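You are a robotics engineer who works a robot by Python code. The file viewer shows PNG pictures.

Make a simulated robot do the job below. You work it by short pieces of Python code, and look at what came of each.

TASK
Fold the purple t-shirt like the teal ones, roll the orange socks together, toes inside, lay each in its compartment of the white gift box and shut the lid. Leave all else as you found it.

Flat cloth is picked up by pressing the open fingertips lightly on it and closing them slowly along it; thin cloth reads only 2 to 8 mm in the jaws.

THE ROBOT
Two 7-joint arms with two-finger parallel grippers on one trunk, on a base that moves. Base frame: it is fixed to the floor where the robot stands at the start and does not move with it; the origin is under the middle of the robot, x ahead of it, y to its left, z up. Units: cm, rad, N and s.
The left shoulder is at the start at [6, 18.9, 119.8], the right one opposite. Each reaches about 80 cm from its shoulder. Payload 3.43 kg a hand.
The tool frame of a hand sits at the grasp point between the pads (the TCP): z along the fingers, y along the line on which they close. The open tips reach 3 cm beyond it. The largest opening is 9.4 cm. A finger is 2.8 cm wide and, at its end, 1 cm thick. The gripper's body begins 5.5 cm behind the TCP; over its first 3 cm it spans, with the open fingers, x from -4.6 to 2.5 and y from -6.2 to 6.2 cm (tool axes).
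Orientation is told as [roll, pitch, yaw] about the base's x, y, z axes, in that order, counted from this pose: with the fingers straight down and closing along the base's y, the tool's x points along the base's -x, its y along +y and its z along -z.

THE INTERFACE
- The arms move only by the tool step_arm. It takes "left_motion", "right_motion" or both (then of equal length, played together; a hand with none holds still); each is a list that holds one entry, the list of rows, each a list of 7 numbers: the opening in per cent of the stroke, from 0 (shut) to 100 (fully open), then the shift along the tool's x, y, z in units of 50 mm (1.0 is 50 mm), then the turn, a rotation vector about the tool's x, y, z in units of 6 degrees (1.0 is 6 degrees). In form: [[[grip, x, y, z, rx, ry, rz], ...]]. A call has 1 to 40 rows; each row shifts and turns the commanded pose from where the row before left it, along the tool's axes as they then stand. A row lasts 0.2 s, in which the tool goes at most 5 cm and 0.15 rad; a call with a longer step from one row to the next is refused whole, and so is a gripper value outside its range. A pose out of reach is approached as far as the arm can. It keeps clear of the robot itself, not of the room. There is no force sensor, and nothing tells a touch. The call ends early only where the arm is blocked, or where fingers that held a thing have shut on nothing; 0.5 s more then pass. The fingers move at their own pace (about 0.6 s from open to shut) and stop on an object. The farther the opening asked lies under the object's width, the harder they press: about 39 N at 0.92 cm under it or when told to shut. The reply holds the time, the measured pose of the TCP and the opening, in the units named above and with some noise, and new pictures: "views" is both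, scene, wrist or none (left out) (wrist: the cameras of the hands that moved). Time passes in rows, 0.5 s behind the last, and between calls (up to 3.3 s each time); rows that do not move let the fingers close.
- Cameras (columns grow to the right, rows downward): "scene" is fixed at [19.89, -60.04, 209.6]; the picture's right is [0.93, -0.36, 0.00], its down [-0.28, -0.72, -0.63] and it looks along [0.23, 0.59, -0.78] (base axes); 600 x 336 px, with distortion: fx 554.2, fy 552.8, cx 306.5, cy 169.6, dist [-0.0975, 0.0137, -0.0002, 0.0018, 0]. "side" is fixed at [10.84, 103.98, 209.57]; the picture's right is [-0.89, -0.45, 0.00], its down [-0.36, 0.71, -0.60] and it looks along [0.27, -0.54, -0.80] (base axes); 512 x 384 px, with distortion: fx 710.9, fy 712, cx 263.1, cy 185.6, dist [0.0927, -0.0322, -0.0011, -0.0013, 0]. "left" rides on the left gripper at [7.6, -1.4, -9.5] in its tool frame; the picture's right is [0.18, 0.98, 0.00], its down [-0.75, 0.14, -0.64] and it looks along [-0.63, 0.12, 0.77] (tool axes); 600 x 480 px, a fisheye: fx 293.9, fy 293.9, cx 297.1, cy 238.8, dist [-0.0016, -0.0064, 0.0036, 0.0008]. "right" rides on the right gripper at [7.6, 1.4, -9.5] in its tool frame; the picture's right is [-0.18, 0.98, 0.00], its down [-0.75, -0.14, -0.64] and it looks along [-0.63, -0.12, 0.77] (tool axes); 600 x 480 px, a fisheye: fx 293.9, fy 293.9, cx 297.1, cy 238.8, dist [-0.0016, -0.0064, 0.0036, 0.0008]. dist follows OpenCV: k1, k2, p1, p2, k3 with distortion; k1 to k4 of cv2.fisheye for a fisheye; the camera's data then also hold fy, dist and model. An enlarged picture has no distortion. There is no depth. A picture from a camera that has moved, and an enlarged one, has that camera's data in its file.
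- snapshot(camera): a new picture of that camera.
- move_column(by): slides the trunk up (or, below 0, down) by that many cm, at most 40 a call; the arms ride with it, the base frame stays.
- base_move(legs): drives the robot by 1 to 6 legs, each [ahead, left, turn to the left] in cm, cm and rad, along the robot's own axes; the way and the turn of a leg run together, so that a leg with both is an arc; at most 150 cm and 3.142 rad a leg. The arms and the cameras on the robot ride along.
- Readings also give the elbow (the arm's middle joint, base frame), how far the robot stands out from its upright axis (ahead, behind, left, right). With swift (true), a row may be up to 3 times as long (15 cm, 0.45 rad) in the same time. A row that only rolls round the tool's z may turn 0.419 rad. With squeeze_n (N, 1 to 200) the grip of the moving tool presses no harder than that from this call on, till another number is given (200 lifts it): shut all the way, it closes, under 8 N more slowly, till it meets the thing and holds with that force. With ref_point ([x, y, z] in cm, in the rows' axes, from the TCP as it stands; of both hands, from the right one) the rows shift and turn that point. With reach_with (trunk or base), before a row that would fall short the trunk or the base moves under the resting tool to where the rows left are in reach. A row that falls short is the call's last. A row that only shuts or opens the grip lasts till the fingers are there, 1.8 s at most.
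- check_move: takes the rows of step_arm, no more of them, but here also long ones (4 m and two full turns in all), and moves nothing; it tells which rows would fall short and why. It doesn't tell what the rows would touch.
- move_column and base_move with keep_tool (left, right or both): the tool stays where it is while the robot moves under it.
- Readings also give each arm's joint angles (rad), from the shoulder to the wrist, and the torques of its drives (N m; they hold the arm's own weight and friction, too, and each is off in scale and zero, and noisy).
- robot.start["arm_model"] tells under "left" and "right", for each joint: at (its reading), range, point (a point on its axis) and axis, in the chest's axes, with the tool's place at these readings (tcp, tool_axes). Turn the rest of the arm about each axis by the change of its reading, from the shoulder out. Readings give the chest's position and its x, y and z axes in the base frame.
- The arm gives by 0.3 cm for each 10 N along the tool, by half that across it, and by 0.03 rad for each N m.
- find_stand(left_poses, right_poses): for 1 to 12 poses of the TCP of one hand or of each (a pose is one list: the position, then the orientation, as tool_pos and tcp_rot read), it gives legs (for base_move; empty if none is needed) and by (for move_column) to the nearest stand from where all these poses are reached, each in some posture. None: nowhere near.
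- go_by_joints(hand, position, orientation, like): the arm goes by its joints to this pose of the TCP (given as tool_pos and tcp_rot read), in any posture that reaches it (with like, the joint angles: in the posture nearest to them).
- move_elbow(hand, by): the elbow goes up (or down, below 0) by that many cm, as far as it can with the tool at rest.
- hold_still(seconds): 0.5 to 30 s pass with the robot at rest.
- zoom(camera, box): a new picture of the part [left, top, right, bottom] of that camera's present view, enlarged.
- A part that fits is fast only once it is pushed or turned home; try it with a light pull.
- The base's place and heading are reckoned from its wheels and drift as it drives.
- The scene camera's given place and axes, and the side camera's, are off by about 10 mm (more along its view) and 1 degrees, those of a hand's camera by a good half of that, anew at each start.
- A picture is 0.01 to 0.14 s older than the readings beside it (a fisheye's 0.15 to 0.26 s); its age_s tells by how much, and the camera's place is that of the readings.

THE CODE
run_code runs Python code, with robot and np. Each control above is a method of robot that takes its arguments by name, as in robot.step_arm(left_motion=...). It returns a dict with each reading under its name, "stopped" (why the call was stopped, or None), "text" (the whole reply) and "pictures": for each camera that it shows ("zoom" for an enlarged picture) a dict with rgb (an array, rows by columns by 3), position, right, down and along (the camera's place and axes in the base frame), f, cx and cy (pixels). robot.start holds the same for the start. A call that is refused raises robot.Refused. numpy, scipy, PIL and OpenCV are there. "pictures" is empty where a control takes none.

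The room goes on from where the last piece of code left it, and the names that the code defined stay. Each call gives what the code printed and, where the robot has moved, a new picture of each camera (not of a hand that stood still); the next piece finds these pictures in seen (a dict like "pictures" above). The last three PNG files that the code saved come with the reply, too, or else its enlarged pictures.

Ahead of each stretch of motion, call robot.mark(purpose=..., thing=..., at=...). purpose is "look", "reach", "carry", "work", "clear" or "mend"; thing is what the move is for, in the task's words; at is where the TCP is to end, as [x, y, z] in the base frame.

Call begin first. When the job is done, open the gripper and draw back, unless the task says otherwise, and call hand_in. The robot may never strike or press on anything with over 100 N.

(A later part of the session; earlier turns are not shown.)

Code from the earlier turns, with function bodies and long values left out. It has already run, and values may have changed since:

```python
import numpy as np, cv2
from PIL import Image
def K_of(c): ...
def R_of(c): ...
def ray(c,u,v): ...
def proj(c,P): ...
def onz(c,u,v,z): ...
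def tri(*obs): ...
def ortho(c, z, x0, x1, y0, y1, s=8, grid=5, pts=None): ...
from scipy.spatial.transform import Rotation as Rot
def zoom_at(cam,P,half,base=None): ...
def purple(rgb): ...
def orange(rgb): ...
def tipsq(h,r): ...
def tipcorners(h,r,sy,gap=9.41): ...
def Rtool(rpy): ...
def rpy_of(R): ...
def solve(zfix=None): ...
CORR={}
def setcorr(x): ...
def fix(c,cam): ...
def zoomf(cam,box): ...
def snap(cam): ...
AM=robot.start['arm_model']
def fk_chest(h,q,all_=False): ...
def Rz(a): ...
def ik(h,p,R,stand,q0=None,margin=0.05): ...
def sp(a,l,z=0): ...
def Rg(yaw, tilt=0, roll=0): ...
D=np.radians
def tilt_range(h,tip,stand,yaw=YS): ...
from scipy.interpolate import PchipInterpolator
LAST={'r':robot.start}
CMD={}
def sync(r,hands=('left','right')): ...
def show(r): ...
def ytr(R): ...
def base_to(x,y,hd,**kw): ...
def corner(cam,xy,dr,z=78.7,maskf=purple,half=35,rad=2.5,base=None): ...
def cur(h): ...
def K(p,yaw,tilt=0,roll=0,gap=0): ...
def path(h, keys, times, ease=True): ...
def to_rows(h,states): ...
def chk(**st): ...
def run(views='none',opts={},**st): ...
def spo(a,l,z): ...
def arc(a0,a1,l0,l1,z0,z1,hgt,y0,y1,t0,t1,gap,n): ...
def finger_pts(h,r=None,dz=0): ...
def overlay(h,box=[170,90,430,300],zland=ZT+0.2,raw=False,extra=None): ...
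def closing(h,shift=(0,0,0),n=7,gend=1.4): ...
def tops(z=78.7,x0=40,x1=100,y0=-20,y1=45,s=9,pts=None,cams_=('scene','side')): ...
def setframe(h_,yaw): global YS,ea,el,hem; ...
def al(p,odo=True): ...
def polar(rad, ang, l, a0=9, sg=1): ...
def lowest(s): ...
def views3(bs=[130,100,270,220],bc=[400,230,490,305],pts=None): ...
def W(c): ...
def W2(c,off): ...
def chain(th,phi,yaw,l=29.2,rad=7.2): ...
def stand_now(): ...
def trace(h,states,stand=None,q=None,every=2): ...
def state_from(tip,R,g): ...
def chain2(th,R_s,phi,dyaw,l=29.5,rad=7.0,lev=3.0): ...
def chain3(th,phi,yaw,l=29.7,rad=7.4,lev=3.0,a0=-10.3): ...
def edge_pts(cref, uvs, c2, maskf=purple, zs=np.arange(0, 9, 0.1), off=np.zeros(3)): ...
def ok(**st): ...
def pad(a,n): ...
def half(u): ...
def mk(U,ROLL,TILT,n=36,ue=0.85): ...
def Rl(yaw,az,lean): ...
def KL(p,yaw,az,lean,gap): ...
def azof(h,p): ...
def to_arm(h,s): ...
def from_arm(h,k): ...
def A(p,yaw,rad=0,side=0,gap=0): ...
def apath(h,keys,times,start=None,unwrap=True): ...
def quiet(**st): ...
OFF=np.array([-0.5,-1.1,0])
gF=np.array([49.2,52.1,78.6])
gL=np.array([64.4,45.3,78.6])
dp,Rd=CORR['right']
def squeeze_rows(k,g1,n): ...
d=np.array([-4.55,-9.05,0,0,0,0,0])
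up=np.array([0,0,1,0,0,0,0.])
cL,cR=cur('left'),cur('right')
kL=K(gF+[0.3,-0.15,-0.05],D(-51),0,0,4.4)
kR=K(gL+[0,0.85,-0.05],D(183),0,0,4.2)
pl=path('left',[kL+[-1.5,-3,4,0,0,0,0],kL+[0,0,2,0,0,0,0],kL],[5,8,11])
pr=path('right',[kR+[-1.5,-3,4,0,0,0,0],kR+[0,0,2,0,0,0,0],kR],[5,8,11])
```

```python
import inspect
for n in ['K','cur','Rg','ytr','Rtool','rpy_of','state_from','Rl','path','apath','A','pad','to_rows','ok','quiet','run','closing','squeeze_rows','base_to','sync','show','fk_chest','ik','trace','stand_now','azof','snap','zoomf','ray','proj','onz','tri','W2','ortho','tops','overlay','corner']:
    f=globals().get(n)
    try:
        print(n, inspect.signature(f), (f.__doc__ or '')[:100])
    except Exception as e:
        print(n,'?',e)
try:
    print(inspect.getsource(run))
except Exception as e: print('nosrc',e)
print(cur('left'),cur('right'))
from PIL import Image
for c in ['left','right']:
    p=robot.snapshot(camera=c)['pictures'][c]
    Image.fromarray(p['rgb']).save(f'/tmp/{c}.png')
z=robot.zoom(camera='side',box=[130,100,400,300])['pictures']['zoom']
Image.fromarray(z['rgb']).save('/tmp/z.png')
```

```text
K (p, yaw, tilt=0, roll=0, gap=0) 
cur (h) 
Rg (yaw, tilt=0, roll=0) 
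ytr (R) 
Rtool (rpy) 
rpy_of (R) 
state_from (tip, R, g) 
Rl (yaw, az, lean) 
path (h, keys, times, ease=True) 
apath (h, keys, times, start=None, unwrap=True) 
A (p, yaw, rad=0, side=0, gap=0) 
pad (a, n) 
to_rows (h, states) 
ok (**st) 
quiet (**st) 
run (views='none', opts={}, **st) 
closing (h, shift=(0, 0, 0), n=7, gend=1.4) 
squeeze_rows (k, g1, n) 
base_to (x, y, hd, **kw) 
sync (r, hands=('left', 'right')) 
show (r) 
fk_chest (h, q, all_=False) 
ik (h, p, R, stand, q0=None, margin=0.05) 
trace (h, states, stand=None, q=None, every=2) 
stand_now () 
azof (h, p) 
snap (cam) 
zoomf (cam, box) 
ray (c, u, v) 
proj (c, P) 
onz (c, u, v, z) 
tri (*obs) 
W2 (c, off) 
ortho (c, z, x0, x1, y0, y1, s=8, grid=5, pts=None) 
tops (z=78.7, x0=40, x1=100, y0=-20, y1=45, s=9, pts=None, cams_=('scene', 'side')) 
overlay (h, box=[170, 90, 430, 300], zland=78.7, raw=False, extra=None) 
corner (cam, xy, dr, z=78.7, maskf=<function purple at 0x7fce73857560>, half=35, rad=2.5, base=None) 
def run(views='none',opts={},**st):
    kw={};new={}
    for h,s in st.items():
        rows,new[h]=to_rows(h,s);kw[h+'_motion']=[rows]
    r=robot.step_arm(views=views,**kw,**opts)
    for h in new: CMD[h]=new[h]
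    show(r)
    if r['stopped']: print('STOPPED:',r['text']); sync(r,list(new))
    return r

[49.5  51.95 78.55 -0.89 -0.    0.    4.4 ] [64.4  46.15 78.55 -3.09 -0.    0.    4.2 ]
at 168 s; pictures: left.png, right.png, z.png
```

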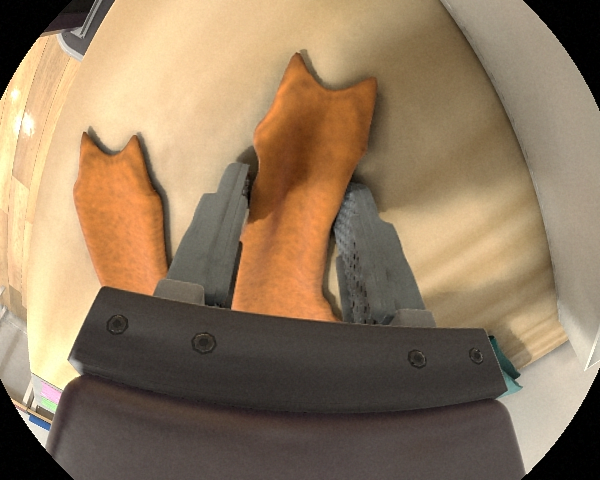

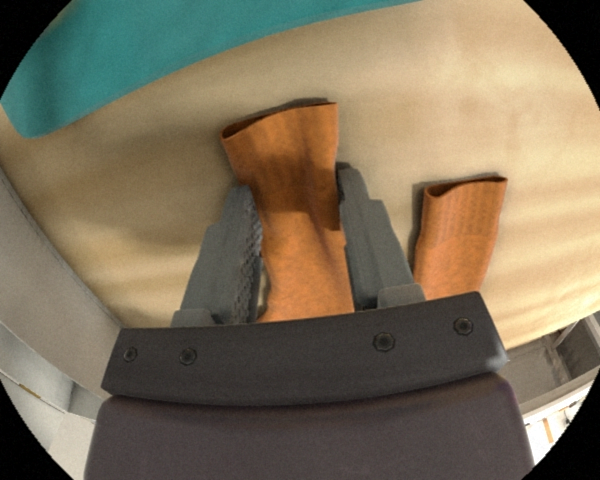

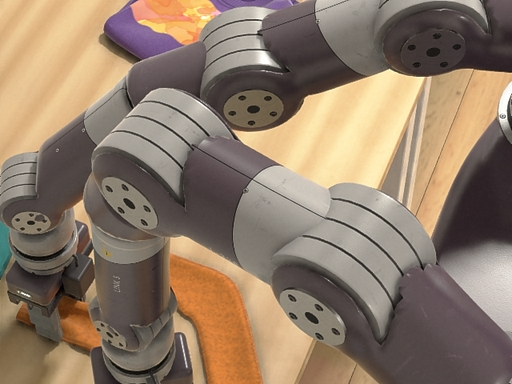

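```python
for h in ('left','right'):
    print(h,np.round(AM[h]['range'],2).tolist(),np.round(AM[h]['at'],2),np.round(AM[h]['point'],1).tolist(),np.round(AM[h]['axis'],2).tolist(),AM[h]['tcp'])
show(LAST['r'])
```

```text
left [[-2.25, 2.25], [-0.31, 2.71], [-0.45, 1.66], [0.03, 2.57], [-2.86, 2.86], [-2.01, 0.96], [-3.0, 3.0]] [ 0.53  0.61  0.24  1.7   0.    0.6  -0.54] [[5.8, 18.8, -9.9], [5.8, 18.7, 0.1], [13.6, 23.4, 13.1], [25.8, 30.6, 21.1], [32.4, 34.5, 15.9], [41.4, 39.8, 0.7], [41.4, 39.8, -6.3]] [[-0.0, -0.0, 1.0], [-0.51, 0.86, 0.0], [-0.51, 0.86, 0.0], [-0.51, 0.86, 0.0], [-0.49, -0.29, 0.83], [-0.51, 0.86, -0.0], [-0.0, -0.0, 1.0]] [41.47, 39.81, -19.76]
right [[-2.25, 2.25], [-0.31, 2.71], [-0.45, 1.66], [0.03, 2.57], [-2.86, 2.86], [-2.01, 0.96], [-3.0, 3.0]] [-0.53  0.47  0.46  1.91  0.    0.3   0.53] [[5.8, -19.0, -10.0], [5.8, -19.0, 0.0], [12.0, -15.4, 14.2], [24.7, -7.9, 20.9], [29.8, -4.9, 13.7], [34.6, -2.1, -3.8], [34.6, -2.1, -10.8]] [[0.0, 0.0, -1.0], [-0.51, 0.86, 0.0], [-0.51, 0.86, 0.0], [-0.51, 0.86, 0.0], [0.26, 0.15, -0.95], [-0.5, 0.86, 0.0], [0.01, 0.0, -1.0]] [34.72, -2.03, -24.35]
t 167.9 stopped None base [11.62, 37.26, 0.171]
  left tip [49.57 51.92 78.46] ytr [-50.88   0.29  -0.  ] gap 4.5 err [ 0.06 -0.02 -0.09] q [-0.31  1.01  0.36  1.68  0.02  0.09 -0.77] tq [ -0.66 -13.47  -7.17  -2.79  -0.1    0.01   0.13]
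  right tip [64.45 46.12 78.53] ytr [-177.1     0.23   -0.29] gap 4.14 err [ 0.06 -0.04 -0.02] q [-0.37  1.22  0.58  0.57  0.01  0.77 -2.66] tq [  0.5  -13.87 -12.76  -3.69   0.28   0.15  -0.01]
at 168 s; pictures: none, as the robot has not moved
```

```python
robot.mark(purpose='reach',thing='orange sock (left one)',at=[49.5,52,81.4])
sl=closing('left',shift=(0,0,-0.12),n=6)[:8];sr=closing('right',shift=(0,0,-0.15),n=6)[:8]
r=run(left=sl,right=sr)
```

```text
t 180.3 stopped None base [11.62, 37.26, 0.171]
  left tip [49.59 51.87 78.44] ytr [-50.99  -0.    -0.23] gap 0.51 err [ 0.1  -0.07  0.01] q [-0.32  1.02  0.36  1.67  0.02  0.1  -0.77] tq [ -0.66 -12.96  -6.86  -2.9   -0.11   0.06   0.12]
  right tip [64.44 46.11 78.46] ytr [-177.1     0.23   -0.17] gap 0.48 err [ 0.05 -0.05  0.06] q [-0.37  1.23  0.57  0.57  0.01  0.78 -2.66] tq [  0.6  -13.19 -11.11  -3.18   0.22   0.08  -0.02]
at 180 s; pictures: scene, right, left, side
```

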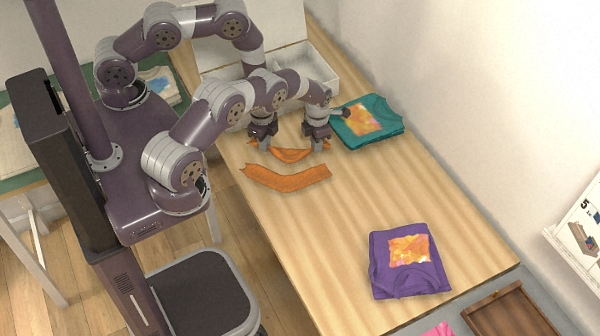

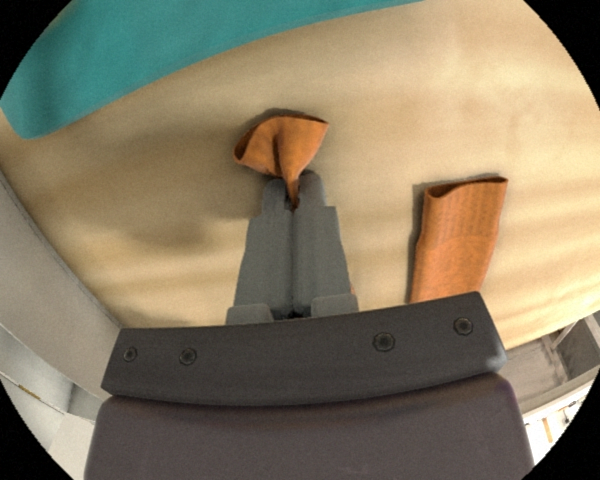

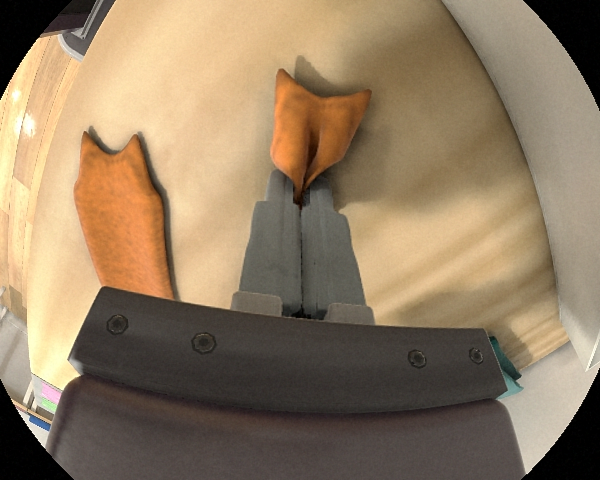

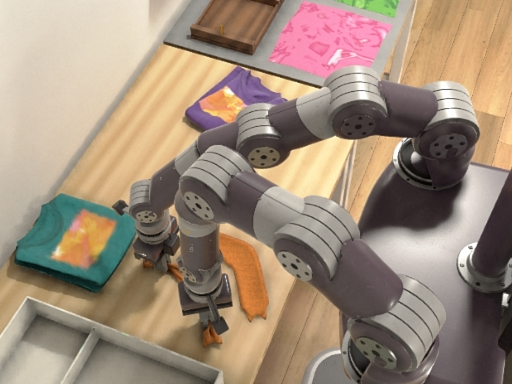

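```python
robot.mark(purpose='carry',thing='orange sock onto the other sock',at=[44.95,42.9,82.3])
st={}
for h in ('left','right'):
    s=cur(h)
    k1=s.copy();k1[2]=83.0;k1[:2]+=d[:2]*0.12
    k2=s.copy();k2[2]=84.2;k2[:2]+=d[:2]*0.6
    k3=s+d;k3[2]=82.2
    st[h]=path(h,[k1,k2,k3],[5,9,14])
if ok(**st): r=run(**st)
tops(79,30,80,25,65,12).save('/tmp/t.png')
```

```text
every row is in reach
t 183.5 stopped None base [11.62, 37.26, 0.171]
  left tip [45.05 42.77 82.15] ytr [-50.99  -0.    -0.23] gap 0.51 err [ 0.11 -0.12 -0.05] q [-0.6   0.87  0.38  1.81  0.03  0.08 -0.49] tq [ -0.98 -12.29  -6.72  -2.8   -0.05   0.     0.07]
  right tip [59.93 36.99 82.19] ytr [-177.1     0.17   -0.11] gap 0.48 err [ 0.09 -0.12 -0.01] q [-0.24  0.74  0.91  0.96  0.    0.53 -2.78] tq [  0.2  -12.02 -11.98  -3.01   0.19   0.19   0.02]
at 184 s; pictures: scene, right, left, side, t.png
```

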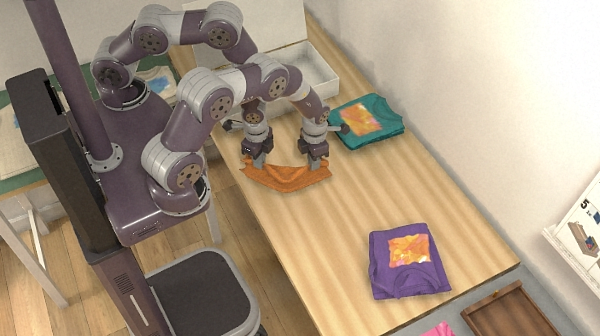

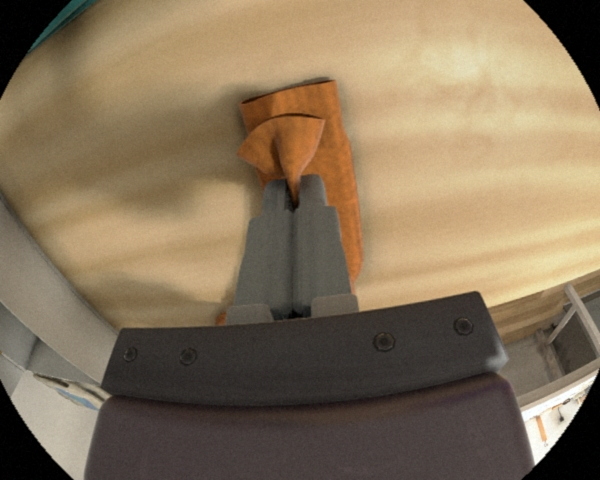

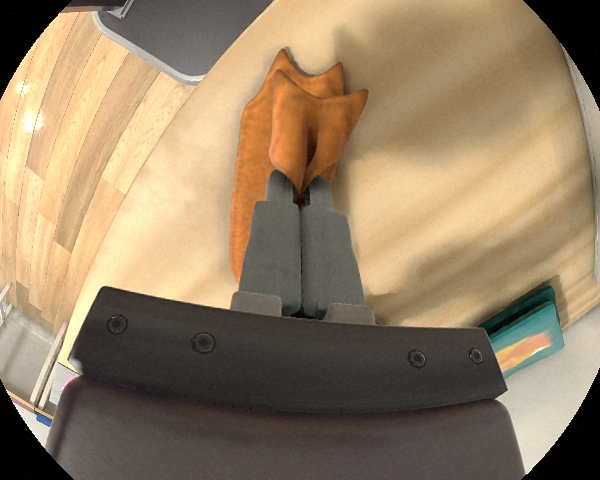

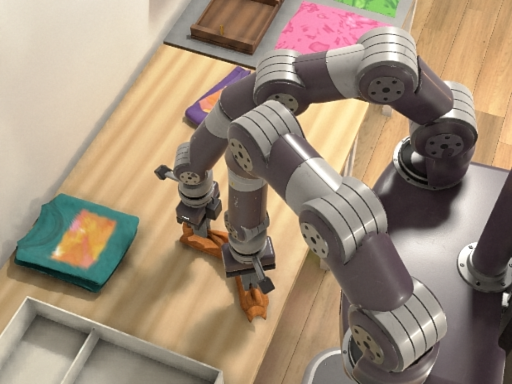

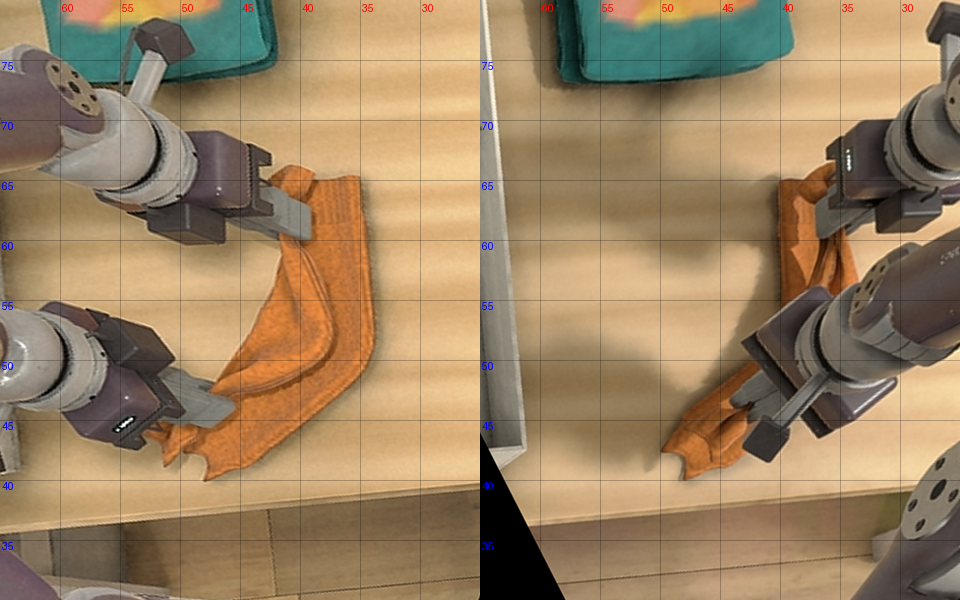

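```python
ims=[]
for h in ('left','right'):
    im,c=overlay(h,box=[170,20,430,280],zland=78.9)
    ims.append(im)
    s=cur(h)
    o=ortho(c,78.7,s[0]-12,s[0]+12,s[1]-12,s[1]+12,22,grid=2,pts=[s[:2]]);o.save(f'/tmp/o{h}.png')
Image.fromarray(np.hstack(ims)).save('/tmp/t.png')
Image.fromarray(np.hstack([np.array(Image.open(f'/tmp/o{h}.png')) for h in ('left','right')])).save('/tmp/t2.png')
Image.fromarray(zoomf('scene',[225,130,345,205])['rgb']).save('/tmp/t3.png')
import os
os.remove('/tmp/oleft.png');os.remove('/tmp/oright.png')
```

```text
at 184 s; pictures: t.png, t2.png, t3.png
```

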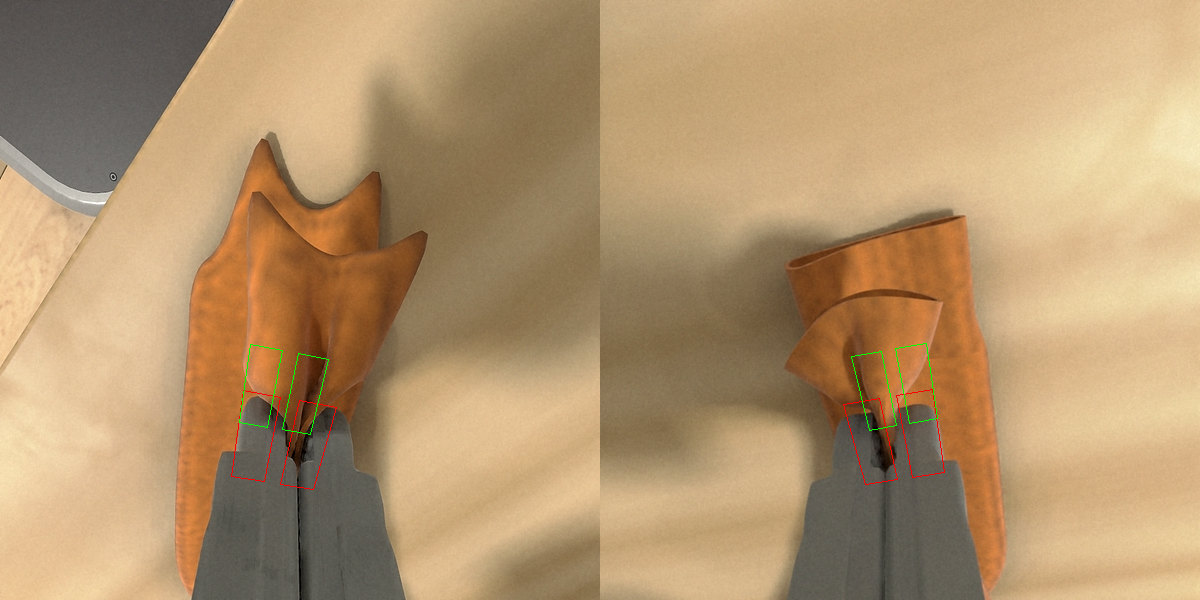

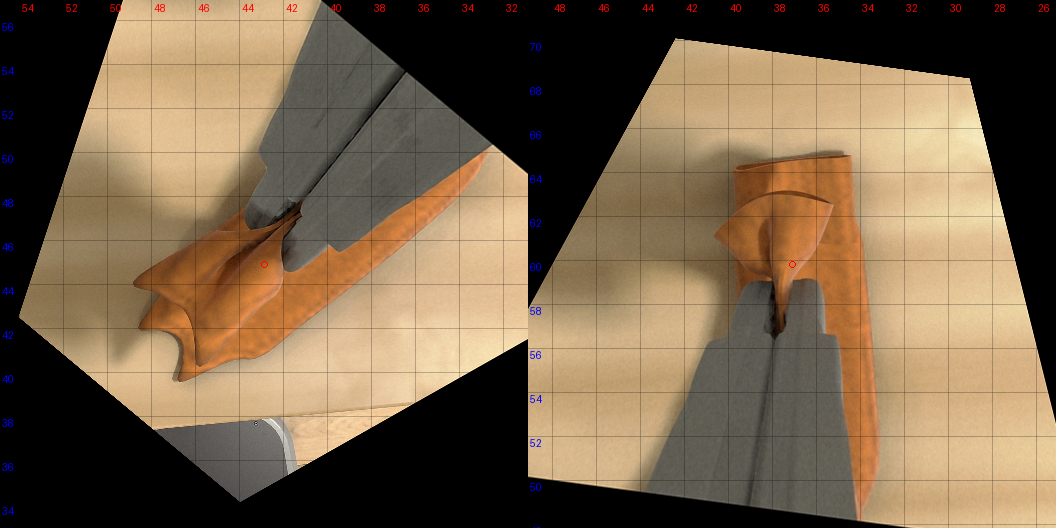

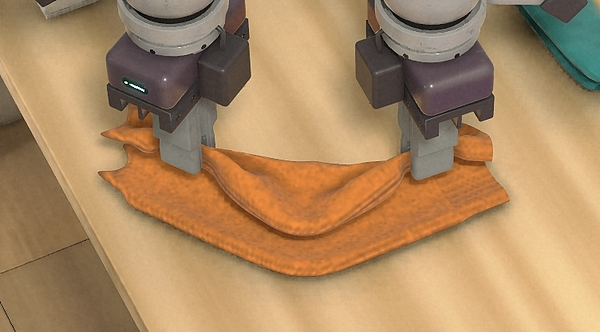

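```python
st={}
for h in ('left','right'):
    s=cur(h)
    k1=s.copy();k1[2]=79.3;k1[:2]+= np.array([-0.15,-0.15]) if h=='left' else np.array([0.1,-0.1])
    a=path(h,[k1],[6])
    op=[]
    for i,g in enumerate([1.5,3,4.6,6.2]):
        k=k1.copy();k[6]=g;k[2]+=0.04*(i+1);op.append(k)
    k=op[-1].copy();k[6]=7.6
    up=[]
    for z in (80.0,81.2,82.6,83.4,83.6):
        k=k.copy();k[2]=z;up.append(k)
    st[h]=np.vstack([a,op,up])
if ok(**st):
    r=run(left=st['left'][:6],right=st['right'][:6])
    robot.mark(purpose='clear',thing='orange socks',at=[44.8,42.7,86.6])
    r=run(left=st['left'][6:],right=st['right'][6:])
tops(79,30,80,25,65,12).save('/tmp/t.png')
```

```text
every row is in reach
t 185.2 stopped None base [11.62, 37.26, 0.171]
  left tip [44.89 42.65 79.22] ytr [-50.99  -0.    -0.23] gap 0.51 err [ 0.1  -0.09 -0.08] q [-0.61  0.95  0.41  1.74  0.05  0.04 -0.51] tq [ -0.33 -12.67  -6.69  -2.8   -0.03   0.     0.04]
  right tip [60.01 36.88 79.26] ytr [-177.1     0.17   -0.11] gap 0.48 err [ 0.07 -0.13 -0.04] q [-0.24  0.84  0.89  0.9   0.    0.5  -2.79] tq [  0.42 -12.4  -11.34  -2.83   0.3    0.06  -0.03]
t 192.5 stopped None base [11.62, 37.26, 0.171]
  left tip [44.89 42.63 83.53] ytr [-50.99   0.23  -0.17] gap 7.6 err [ 0.09 -0.11 -0.07] q [-0.61  0.82  0.39  1.83  0.04  0.1  -0.49] tq [ -0.78 -12.    -7.09  -2.99  -0.17   0.07   0.13]
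  right tip [60.04 36.84 83.51] ytr [-177.1     0.11    0.  ] gap 7.57 err [ 0.1  -0.16 -0.09] q [-0.24  0.7   0.9   0.99  0.    0.54 -2.78] tq [  0.15 -11.93 -11.95  -2.8    0.25   0.19   0.  ]
at 192 s; pictures: scene, right, left, side, t.png
```

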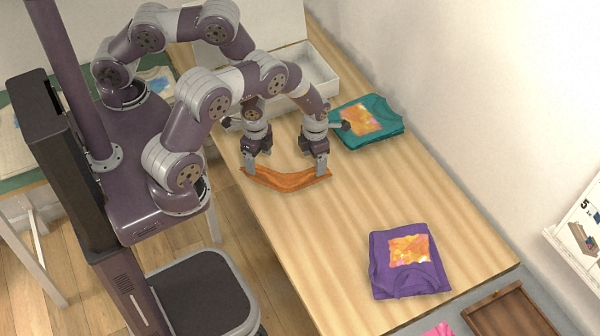

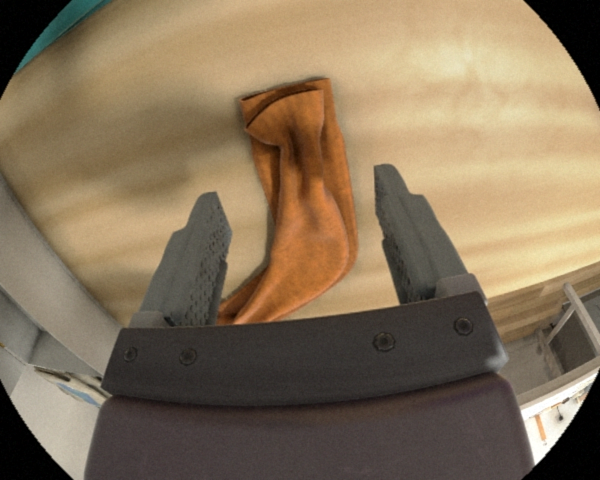

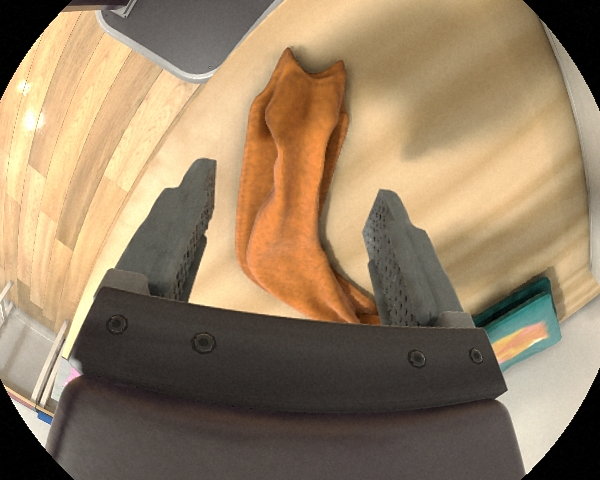

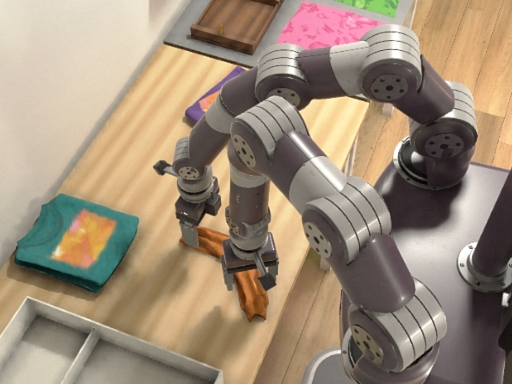

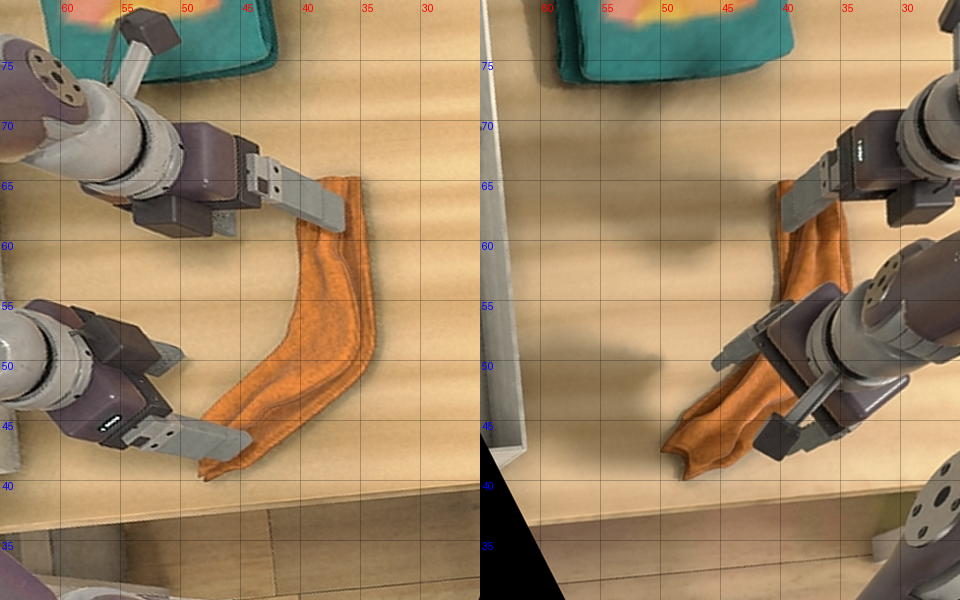

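```python
ims=[]
for h in ('left','right'):
    c=zoomf(h,[150,20,450,340])
    ims.append(np.array(ortho(c,78.9,36,70,30,54,22,grid=2)))
Image.fromarray(np.hstack(ims)).save('/tmp/t.png')
Image.fromarray(zoomf('scene',[225,130,345,205])['rgb']).save('/tmp/t3.png')
print(stand_now())
def Rfork(az,el,roll):
    # tool z along azimuth az, elevation el (up +); roll 0: camera (tool +x) on top
    z=np.array([np.cos(az)*np.cos(el),np.sin(az)*np.cos(el),np.sin(el)])
    x=np.array([-np.cos(az)*np.sin(el),-np.sin(az)*np.sin(el),np.cos(el)])
    R=np.stack([x,np.cross(z,x),z],1)
    return R@Rot.from_euler('z',roll).as_matrix()
sd=stand_now()
for dist in (35,45,55,62):
  for z in (88,94,100,106):
    az=D(45);sh=np.array([20.6,19.6]);p=np.r_[sh+dist*np.array([np.cos(az),np.sin(az)]),z]
    q,e=ik('right',p,Rfork(az,0,0),sd,np.array([-0.6,1.0,0.9,1.2,0,-1.3,0.0]))
    print(dist,z,q,round(e,2))
```

```text
(11.61, 37.28, np.float64(0.173467296562851), 120.5)
35 88 [-0.43  1.06  1.31  1.19 -0.28 -1.96  2.95] 2.47
35 94 [-0.43  0.77  1.38  1.42 -0.28 -1.96  2.95] 2.47
35 100 [-0.43  0.54  1.31  1.71 -0.28 -1.96  2.95] 2.48
35 106 [-0.43  0.42  1.1   2.04 -0.28 -1.96  2.95] 2.48
45 88 [-0.51  1.76 -0.21  1.98 -0.2  -1.96  2.95] 2.95
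45 94 [-0.51  1.57 -0.21  2.19 -0.2  -1.96  2.95] 2.92
45 100 [-0.51  1.39 -0.21  2.36 -0.2  -1.96  2.95] 2.94
45 106 [-0.52  1.2  -0.21  2.5  -0.18 -1.92  2.95] 3.14
55 88 [-0.68  1.18  1.42  0.08  0.18 -1.11  2.95] 2.92
55 94 [-0.68  0.87  1.61  0.17  0.18 -1.08  2.95] 2.83
55 100 [-0.68  0.53  1.61  0.53  0.18 -1.09  2.95] 2.87
55 106 [-0.68  0.26  1.61  0.74  0.19 -1.03  2.95] 2.7
62 88 [-0.67  1.44  1.    0.08  0.18 -0.95  2.95] 2.53
62 94 [-0.67  1.11  1.29  0.08  0.19 -0.9   2.95] 2.4
62 100 [-0.67  0.82  1.5   0.08  0.19 -0.82  2.95] 2.17
62 106 [-0.66  0.57  1.61  0.13  0.19 -0.74  2.95] 1.93
at 192 s; pictures: t.png, t3.png
```

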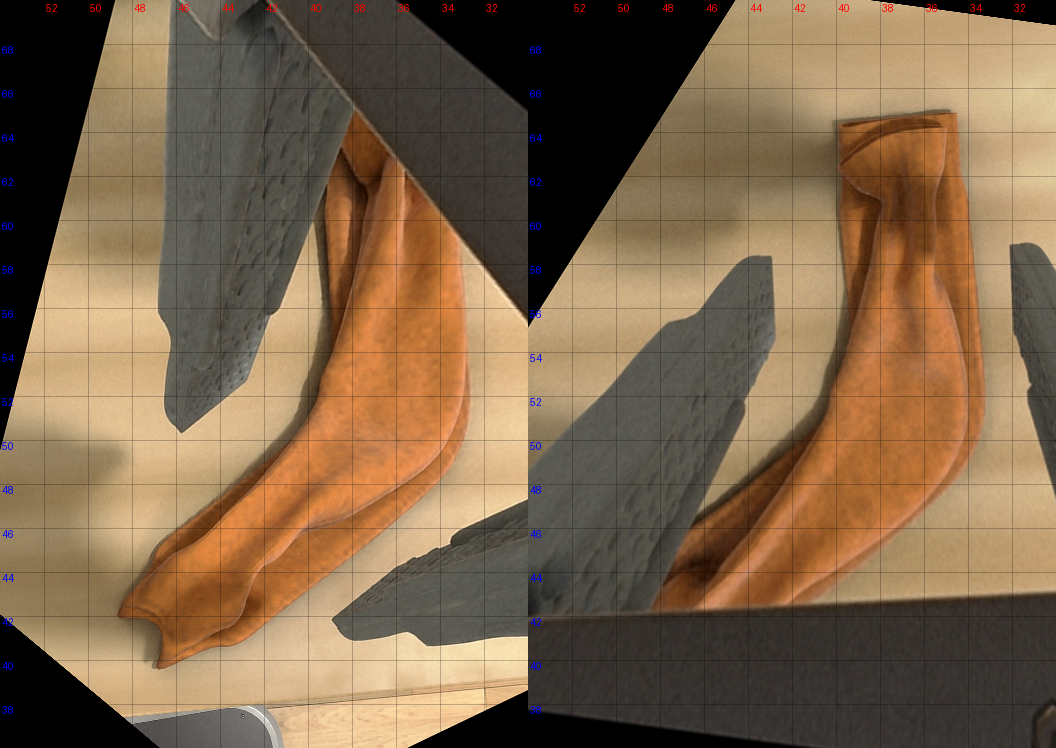

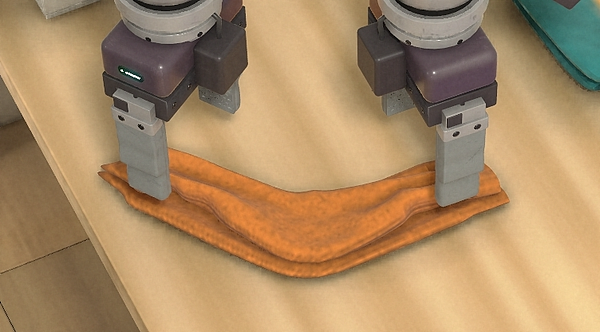

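```python
def shoulder(h):
    s=stand_now();return np.array(s[:2])+Rz(s[2])[:2,:2]@np.array(AM[h]['point'][0][:2])
def fstate(k):
    az,dist,z,el,roll,g=k;sh=shoulder('right')
    return (np.r_[sh+dist*np.array([np.cos(D(az)),np.sin(D(az))]),z],Rfork(D(az),D(el),D(roll)),g)
def fcur(near=0):
    p,R,g=CMD['right'];sh=shoulder('right');v=p[:2]-sh;az=np.arctan2(v[1],v[0])
    el=np.arctan2(R[2,2],R[:2,2]@np.array([np.cos(az),np.sin(az)]))
    M=Rfork(az,el,0).T@R;ro=np.degrees(np.arctan2(M[1,0],M[0,0]));ro+=360*np.round((near-ro)/360)
    return np.array([np.degrees(az),np.linalg.norm(v),p[2],np.degrees(el),ro,g])
def fpath(keys,times,near=0):
    X=np.array([fcur(near)]+list(keys),float);T=np.array([0]+list(times),float)
    X=np.vstack([X[0],X,X[-1]]);T=np.r_[-1,T,T[-1]+1]
    return [fstate(k) for k in PchipInterpolator(T,X)(np.arange(1,times[-1]+1))]
def padl(a,n): return list(a)+[a[-1]]*(n-len(a))
print(fcur())
sr=fpath([[14,44,92,-62,18,7.0],[6,45,96,0,12,7.0]],[7,20])
s=cur('left');tg=np.array([47.7,38.1])
sl=path('left',[K(s[:3]+[0.2,-0.3,0],s[3],0,0,7.9),K([47.6,38.25,82.3],D(-48),0,0,8.7),K([47.7,38.1,78.45],D(-48),0,0,8.7)],[5,12,20])
trace('right',sr,every=4)
if ok(left=sl,right=sr):
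    robot.mark(purpose='reach',thing='orange socks (both feet)',at=[47.7,38.1,81.45])
    r=run(left=sl,right=sr)
```

```text
[ 23.93  43.01  86.6  -90.    20.93   7.6 ]
1 [-0.24  0.69  0.91  1.   -0.    0.52 -2.78] 0.0
5 [-0.12  0.41  1.09  1.19 -0.01  0.14 -2.8 ] 0.0
9 [-0.04  0.22  1.3   1.3   0.   -0.33 -2.85] 0.0
13 [ 0.02  0.22  1.52  1.24  0.   -0.93 -2.89] 0.0
17 [ 0.06  0.42  1.63  1.01 -0.   -1.39 -2.92] 0.0
every row is in reach
t 197.7 stopped None base [11.62, 37.26, 0.171]
  left tip [47.81 38.01 78.41] ytr [-47.9   -0.23  -0.06] gap 8.61 err [ 0.12 -0.1  -0.04] q [-0.68  1.08  0.26  1.61 -0.    0.19 -0.33] tq [ -0.43 -14.1   -7.71  -3.52  -0.02   0.13   0.05]
  right tip [68.44 24.44 95.87] ytr [ 95.63 -77.98 -90.47] gap 6.98 err [ 0.07 -0.14 -0.14] q [ 0.08  0.59  1.47  1.09 -0.01 -1.58 -2.93] tq [ 0.66 -8.98 -8.18 -1.78  0.25 -1.59 -0.03]
at 198 s; pictures: scene, right, left, side
```

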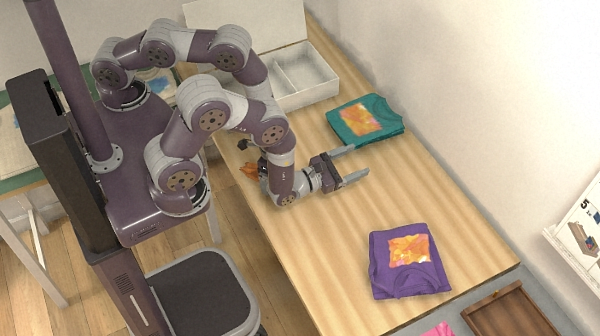

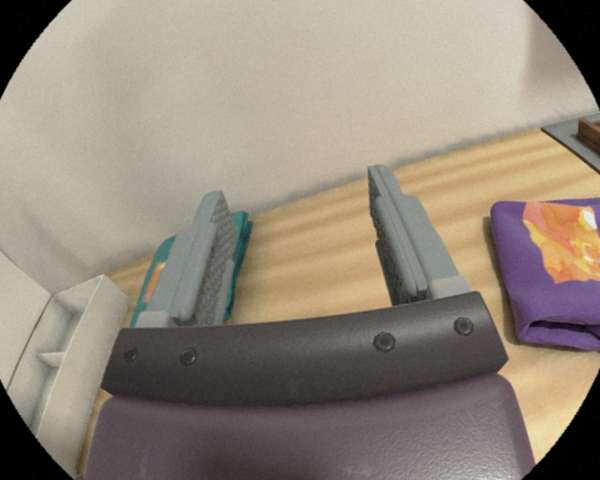

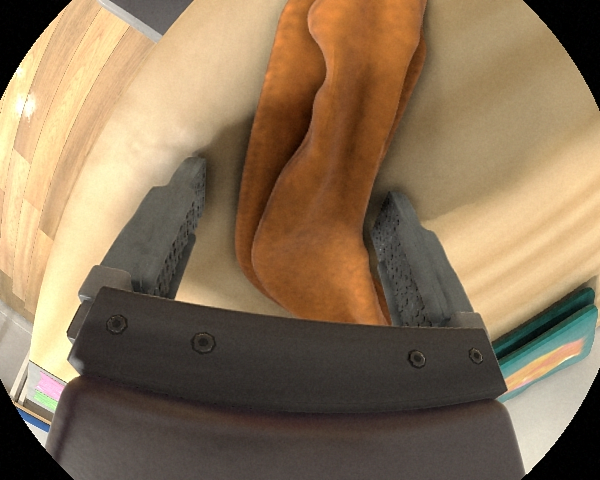

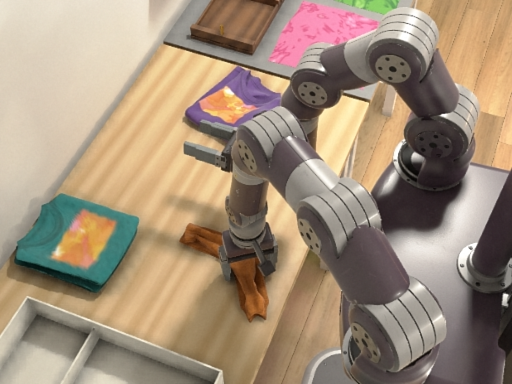

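```python
sl=closing('left',shift=(0.35,0.32,-0.17),n=7)[:9]
sl[:,2]=np.minimum(sl[:,2],np.r_[78.36,78.3,[78.28]*7])
r=run(left=sl)
```

```text
t 214.6 stopped None base [11.62, 37.26, 0.171]
  left tip [48.18 38.36 78.25] ytr [-48.01  -0.11   0.  ] gap 0.74 err [ 0.13 -0.06 -0.03] q [-0.67  1.09  0.26  1.61 -0.01  0.18 -0.33] tq [ -0.67 -13.95  -7.41  -3.27  -0.09   0.04   0.08]
  right tip [68.44 24.43 95.86] ytr [ 95.63 -77.98 -90.47] gap 6.98 err [ 0.07 -0.15 -0.15] q [ 0.08  0.59  1.47  1.09 -0.01 -1.58 -2.93] tq [ 0.49 -9.03 -8.01 -1.91  0.28 -1.64 -0.03]
at 215 s; pictures: scene, left, side
```

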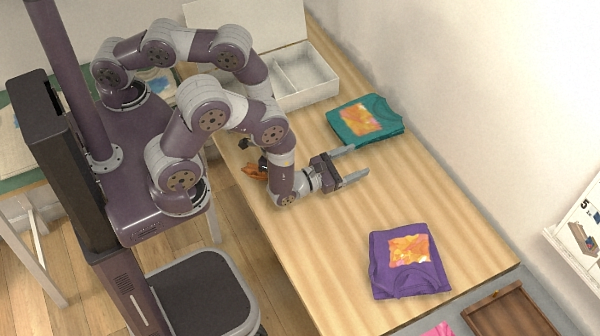

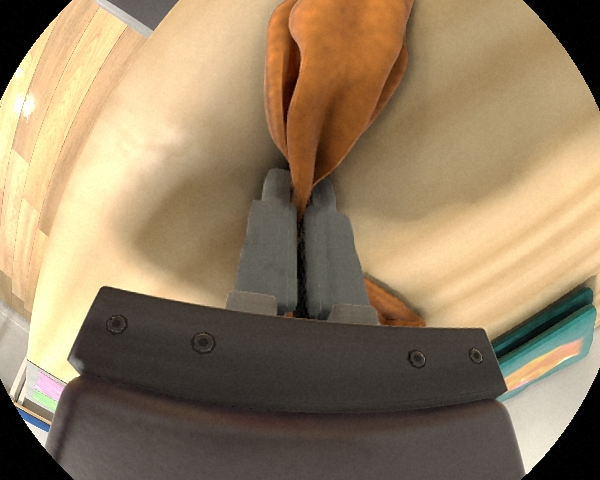

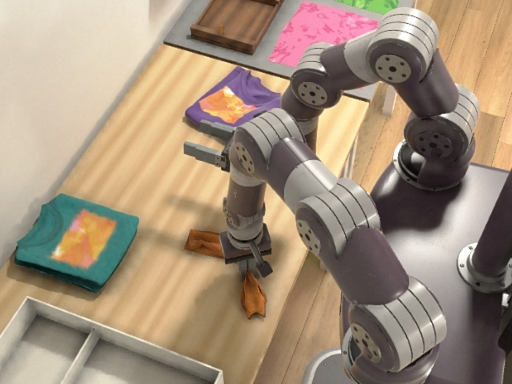

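```python
s=cur('left')
sl=path('left',[K([48.5,39.2,85],D(-42),0,0,0),K([51.5,44,96],D(15),0,0,0),K([56.5,51.5,102],D(128),0,0,0)],[6,14,30])
trace('left',sl,every=5)
print(quiet(left=sl))
sl=path('left',[K([48.5,39.2,85],D(-42),0,0,0),K([51.5,44,96],D(10),0,0,0),K([55.5,50,101.5],D(95),0,0,0),K([56.5,51.5,102],D(128),0,0,0)],[6,15,27,34])
if ok(left=sl):
    robot.mark(purpose='carry',thing='orange socks (toes to the right hand)',at=[56.5,51.5,105])
    r=run(left=sl)
```

```text
1 [-0.67  1.08  0.27  1.61  0.01  0.18 -0.35] 0.0
6 [-0.64  0.9   0.24  1.74  0.01  0.26 -0.27] 0.0
11 [-0.56  0.72  0.18  1.83  0.    0.41  0.2 ] 0.0
16 [-0.47  0.64  0.13  1.83  0.    0.54  0.83] 0.0
21 [-0.38  0.62  0.09  1.79  0.    0.64  1.54] 0.0
26 [-0.31  0.63  0.06  1.74  0.    0.71  2.16] 0.0
long
every row is in reach
t 221.8 stopped None base [11.62, 37.26, 0.171]
  left tip [ 56.57  51.46 101.9 ] ytr [128.29   0.11  -0.11] gap 0.7 err [ 0.07 -0.05 -0.1 ] q [-0.3   0.6   0.11  1.69 -0.    0.74  2.37] tq [ -0.93 -12.38  -9.11  -5.95  -0.1    0.03   0.18]
  right tip [68.42 24.48 95.88] ytr [ 95.63 -77.98 -90.47] gap 6.98 err [ 0.05 -0.1  -0.13] q [ 0.08  0.59  1.47  1.09 -0.01 -1.58 -2.93] tq [ 0.38 -9.06 -8.12 -1.76  0.29 -1.62 -0.03]
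at 222 s; pictures: scene, left, side
```

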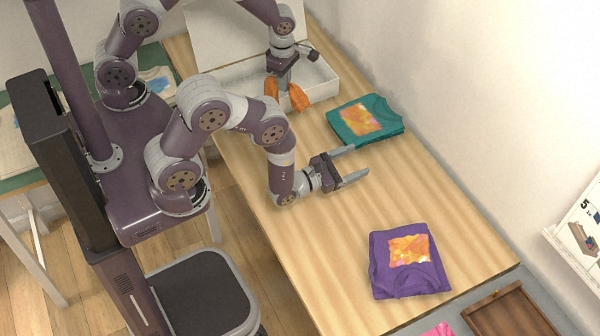

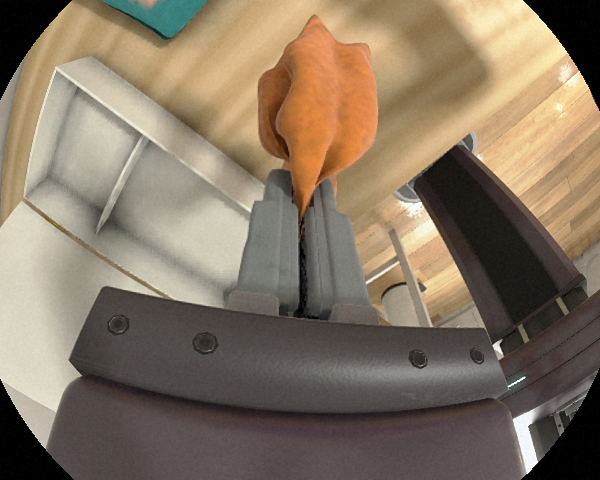

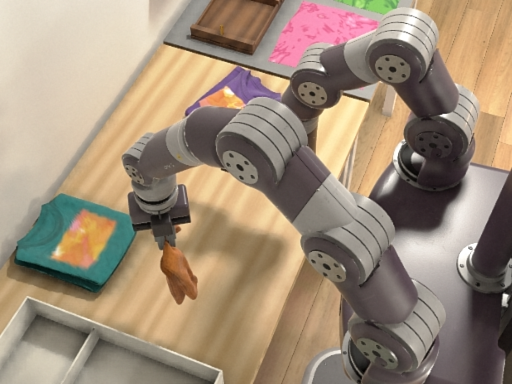

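```python
cS=zoomf('scene',[245,60,335,130]);cL=zoomf('left',[220,0,420,200]);cD=zoomf('side',[120,210,240,320]);cR=snap('right')
Image.fromarray(cS['rgb']).save('/tmp/a.png');Image.fromarray(cL['rgb']).save('/tmp/b.png');Image.fromarray(cR['rgb']).save('/tmp/c.png')
print(cS['rgb'].shape,cL['rgb'].shape,cD['rgb'].shape)
```

```text
(332, 600, 3) (600, 600, 3) (384, 512, 3)
at 222 s; pictures: a.png, b.png, c.png
```

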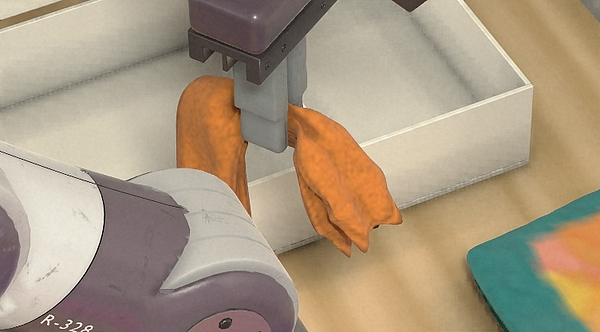

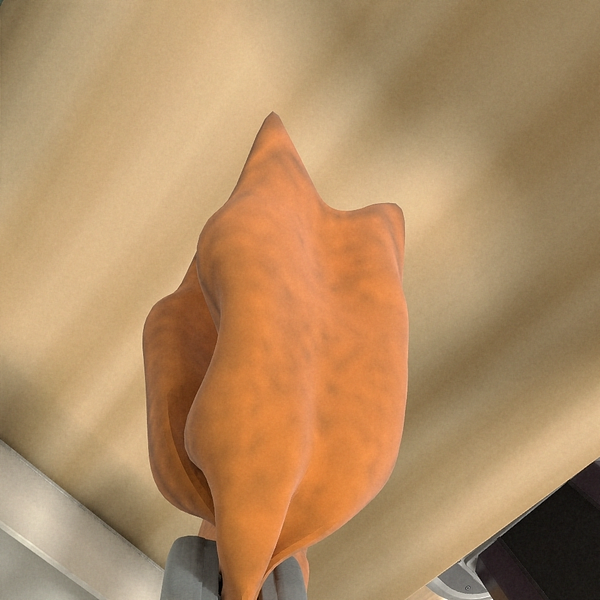

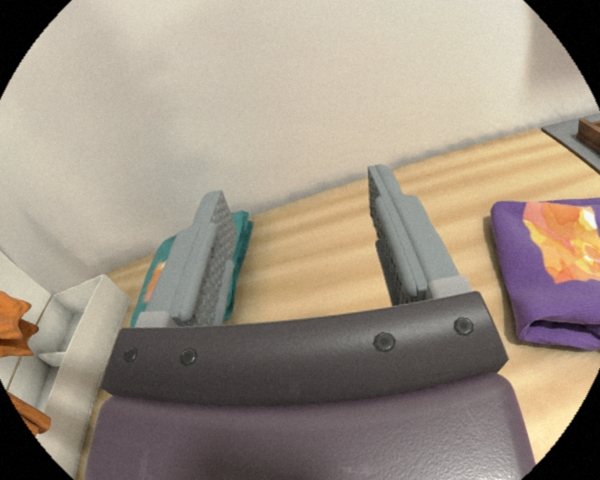

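```python
cSo=W2(cS,-OFF)
print('tip proj',proj(cSo,[[56.57,51.46,101.9]]),proj(cS,[[56.57,51.46,101.9]]))
print(tri((cSo,402,220),(cL,274,112)))
print(tri((cSo,365,252),(cL,402,207)))
cR2=zoomf('right',[0,270,110,450])
Image.fromarray(cR2['rgb']).save('/tmp/c.png')
im=np.ascontiguousarray(cS['rgb']).copy()
for P in finger_pts('left'): cv2.polylines(im,[proj(cSo,P).astype(np.int32)],True,(255,0,0),1)
Image.fromarray(im).save('/tmp/a.png')
Image.fromarray(cD['rgb']).save('/tmp/b.png')
```

```text
tip proj [[271.65 138.78]] [[270.16 152.42]]
(array([62.44, 45.02, 98.76]), [0.016658627882595232, 0.016658627882593625])
(array([59.55, 43.81, 98.23]), [0.017801861585392396, 0.01780186158539182])
at 222 s; pictures: c.png, a.png, b.png
```

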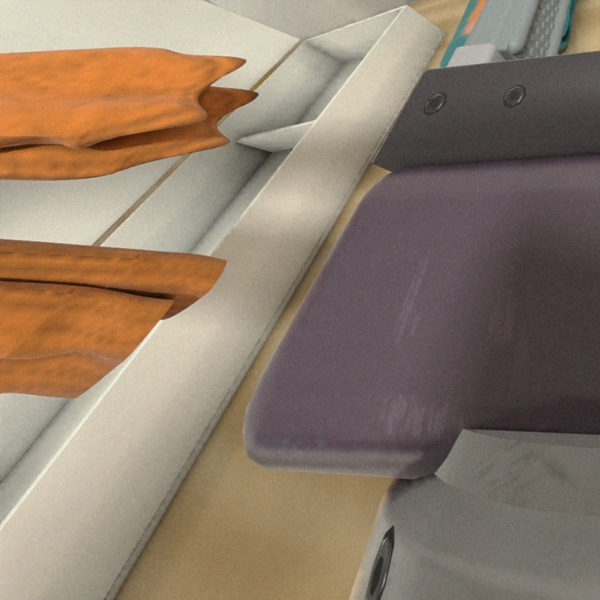

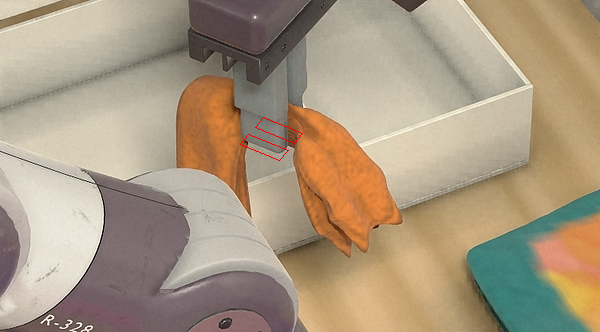

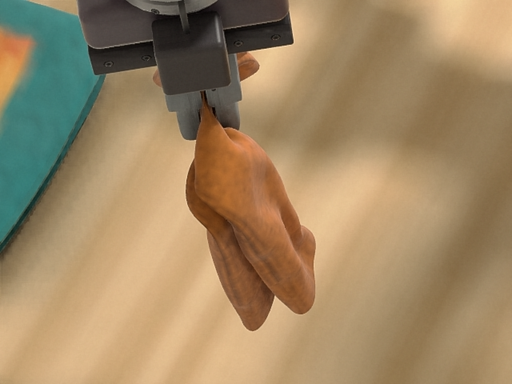

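```python
print(proj(cR2,[[62.44,45.02,98.76],[59.55,43.81,98.23]]))
for a,b in [((402,220),(247,62)),((365,252),(232,143)),((350,255),(232,143)),((376,229),(258,95)),((350,255),(258,95)),((365,252),(258,95))]:
    print(a,b,tri((cSo,*a),(cR2,*b)))
cDo=W2(cD,-OFF)
print(proj(cDo,[[62.44,45.02,98.76],[59.55,43.81,98.23],[56.57,51.46,101.9]]))
print('cuff',tri((cDo,258,65),(cR2,226,262)))
```

```text
[[241.38  48.94]
 [197.93 109.68]]
(402, 220) (247, 62) (array([62.46, 45.69, 98.06]), [0.2547021341261248, 0.2547021341261183])
(365, 252) (232, 143) (array([59.68, 45.74, 95.97]), [0.6580130582844379, 0.658013058284454])
(350, 255) (232, 143) (array([59.31, 46.26, 95.67]), [0.208073914610039, 0.20807391461003294])
(376, 229) (258, 95) (array([61.57, 47.42, 96.09]), [0.11928351780152978, 0.11928351780153937])
(350, 255) (258, 95) (array([60.23, 45.74, 96.34]), [0.897897875810774, 0.8978978758107847])
(365, 252) (258, 95) (array([60.65, 45.48, 96.49]), [0.43378609840313304, 0.4337860984031279])
[[187.25  11.47]
 [246.22  20.6 ]
 [210.86 114.05]]
cuff (array([57.12, 43.75, 93.96]), [2.039183739299769, 2.03918373929979])
at 222 s; pictures: none, as the robot has not moved
```

```python
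sd=stand_now();q0=np.array(LAST['r']['left_joint angles'])
for tip in ([56,51,98],[53,50,98],[51,49,98],[53,50,95],[52,46,98],[54,44,98]):
    azf=azof('right',np.array(tip[:2])+[3,-3.7])
    for tl in (20,30,40):
        R=Rg(D(azf+90+5),D(tl));p=np.array(tip)-3*R[:,2]
        q,e=ik('left',p,R,sd,q0,0.03)
        print(tip,round(azf),round(np.linalg.norm(np.array(tip[:2])+[3,-3.7]-shoulder('right'))),tl,q,round(e,2))
```

```text
[56, 51, 98] 36 47 20 [-0.42  0.97 -0.21  1.68 -0.24  0.93  2.69] 1.64
[56, 51, 98] 36 47 30 [-0.45  0.99 -0.21  1.7  -0.33  0.93  2.77] 4.5
[56, 51, 98] 36 47 40 [-0.48  1.01 -0.21  1.72 -0.4   0.93  2.83] 7.4
[53, 50, 98] 37 44 20 [-0.45  0.94 -0.21  1.76 -0.22  0.93  2.74] 0.83
[53, 50, 98] 37 44 30 [-0.48  0.96 -0.21  1.78 -0.3   0.93  2.82] 3.75
[53, 50, 98] 37 44 40 [-0.51  0.99 -0.21  1.79 -0.37  0.93  2.88] 6.7
[51, 49, 98] 38 42 20 [-0.48  0.91 -0.21  1.81 -0.21  0.93  2.77] 0.33
[51, 49, 98] 38 42 30 [-0.52  0.94 -0.21  1.83 -0.28  0.93  2.85] 3.29
[51, 49, 98] 38 42 40 [-0.54  0.97 -0.21  1.84 -0.34  0.93  2.91] 6.27
[53, 50, 95] 37 44 20 [-0.45  1.02 -0.21  1.71 -0.23  0.93  2.75] 0.09
[53, 50, 95] 37 44 30 [-0.49  1.05 -0.21  1.73 -0.3   0.93  2.83] 3.04
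[53, 50, 95] 37 44 40 [-0.51  1.07 -0.21  1.74 -0.37  0.93  2.89] 6.03
[52, 46, 98] 33 41 20 [-0.55  0.94 -0.21  1.77 -0.21  0.93  2.76] 0.92
[52, 46, 98] 33 41 30 [-0.58  0.96 -0.21  1.78 -0.28  0.93  2.84] 3.87
[52, 46, 98] 33 41 40 [-0.61  0.98 -0.21  1.79 -0.35  0.93  2.89] 6.85
[54, 44, 98] 30 42 20 [-0.58  0.97 -0.21  1.69 -0.22  0.93  2.73] 1.7
[54, 44, 98] 30 42 30 [-0.61  0.99 -0.21  1.71 -0.3   0.93  2.8 ] 4.62
[54, 44, 98] 30 42 40 [-0.64  1.01 -0.21  1.73 -0.37  0.93  2.86] 7.58
at 222 s; pictures: none, as the robot has not moved
```

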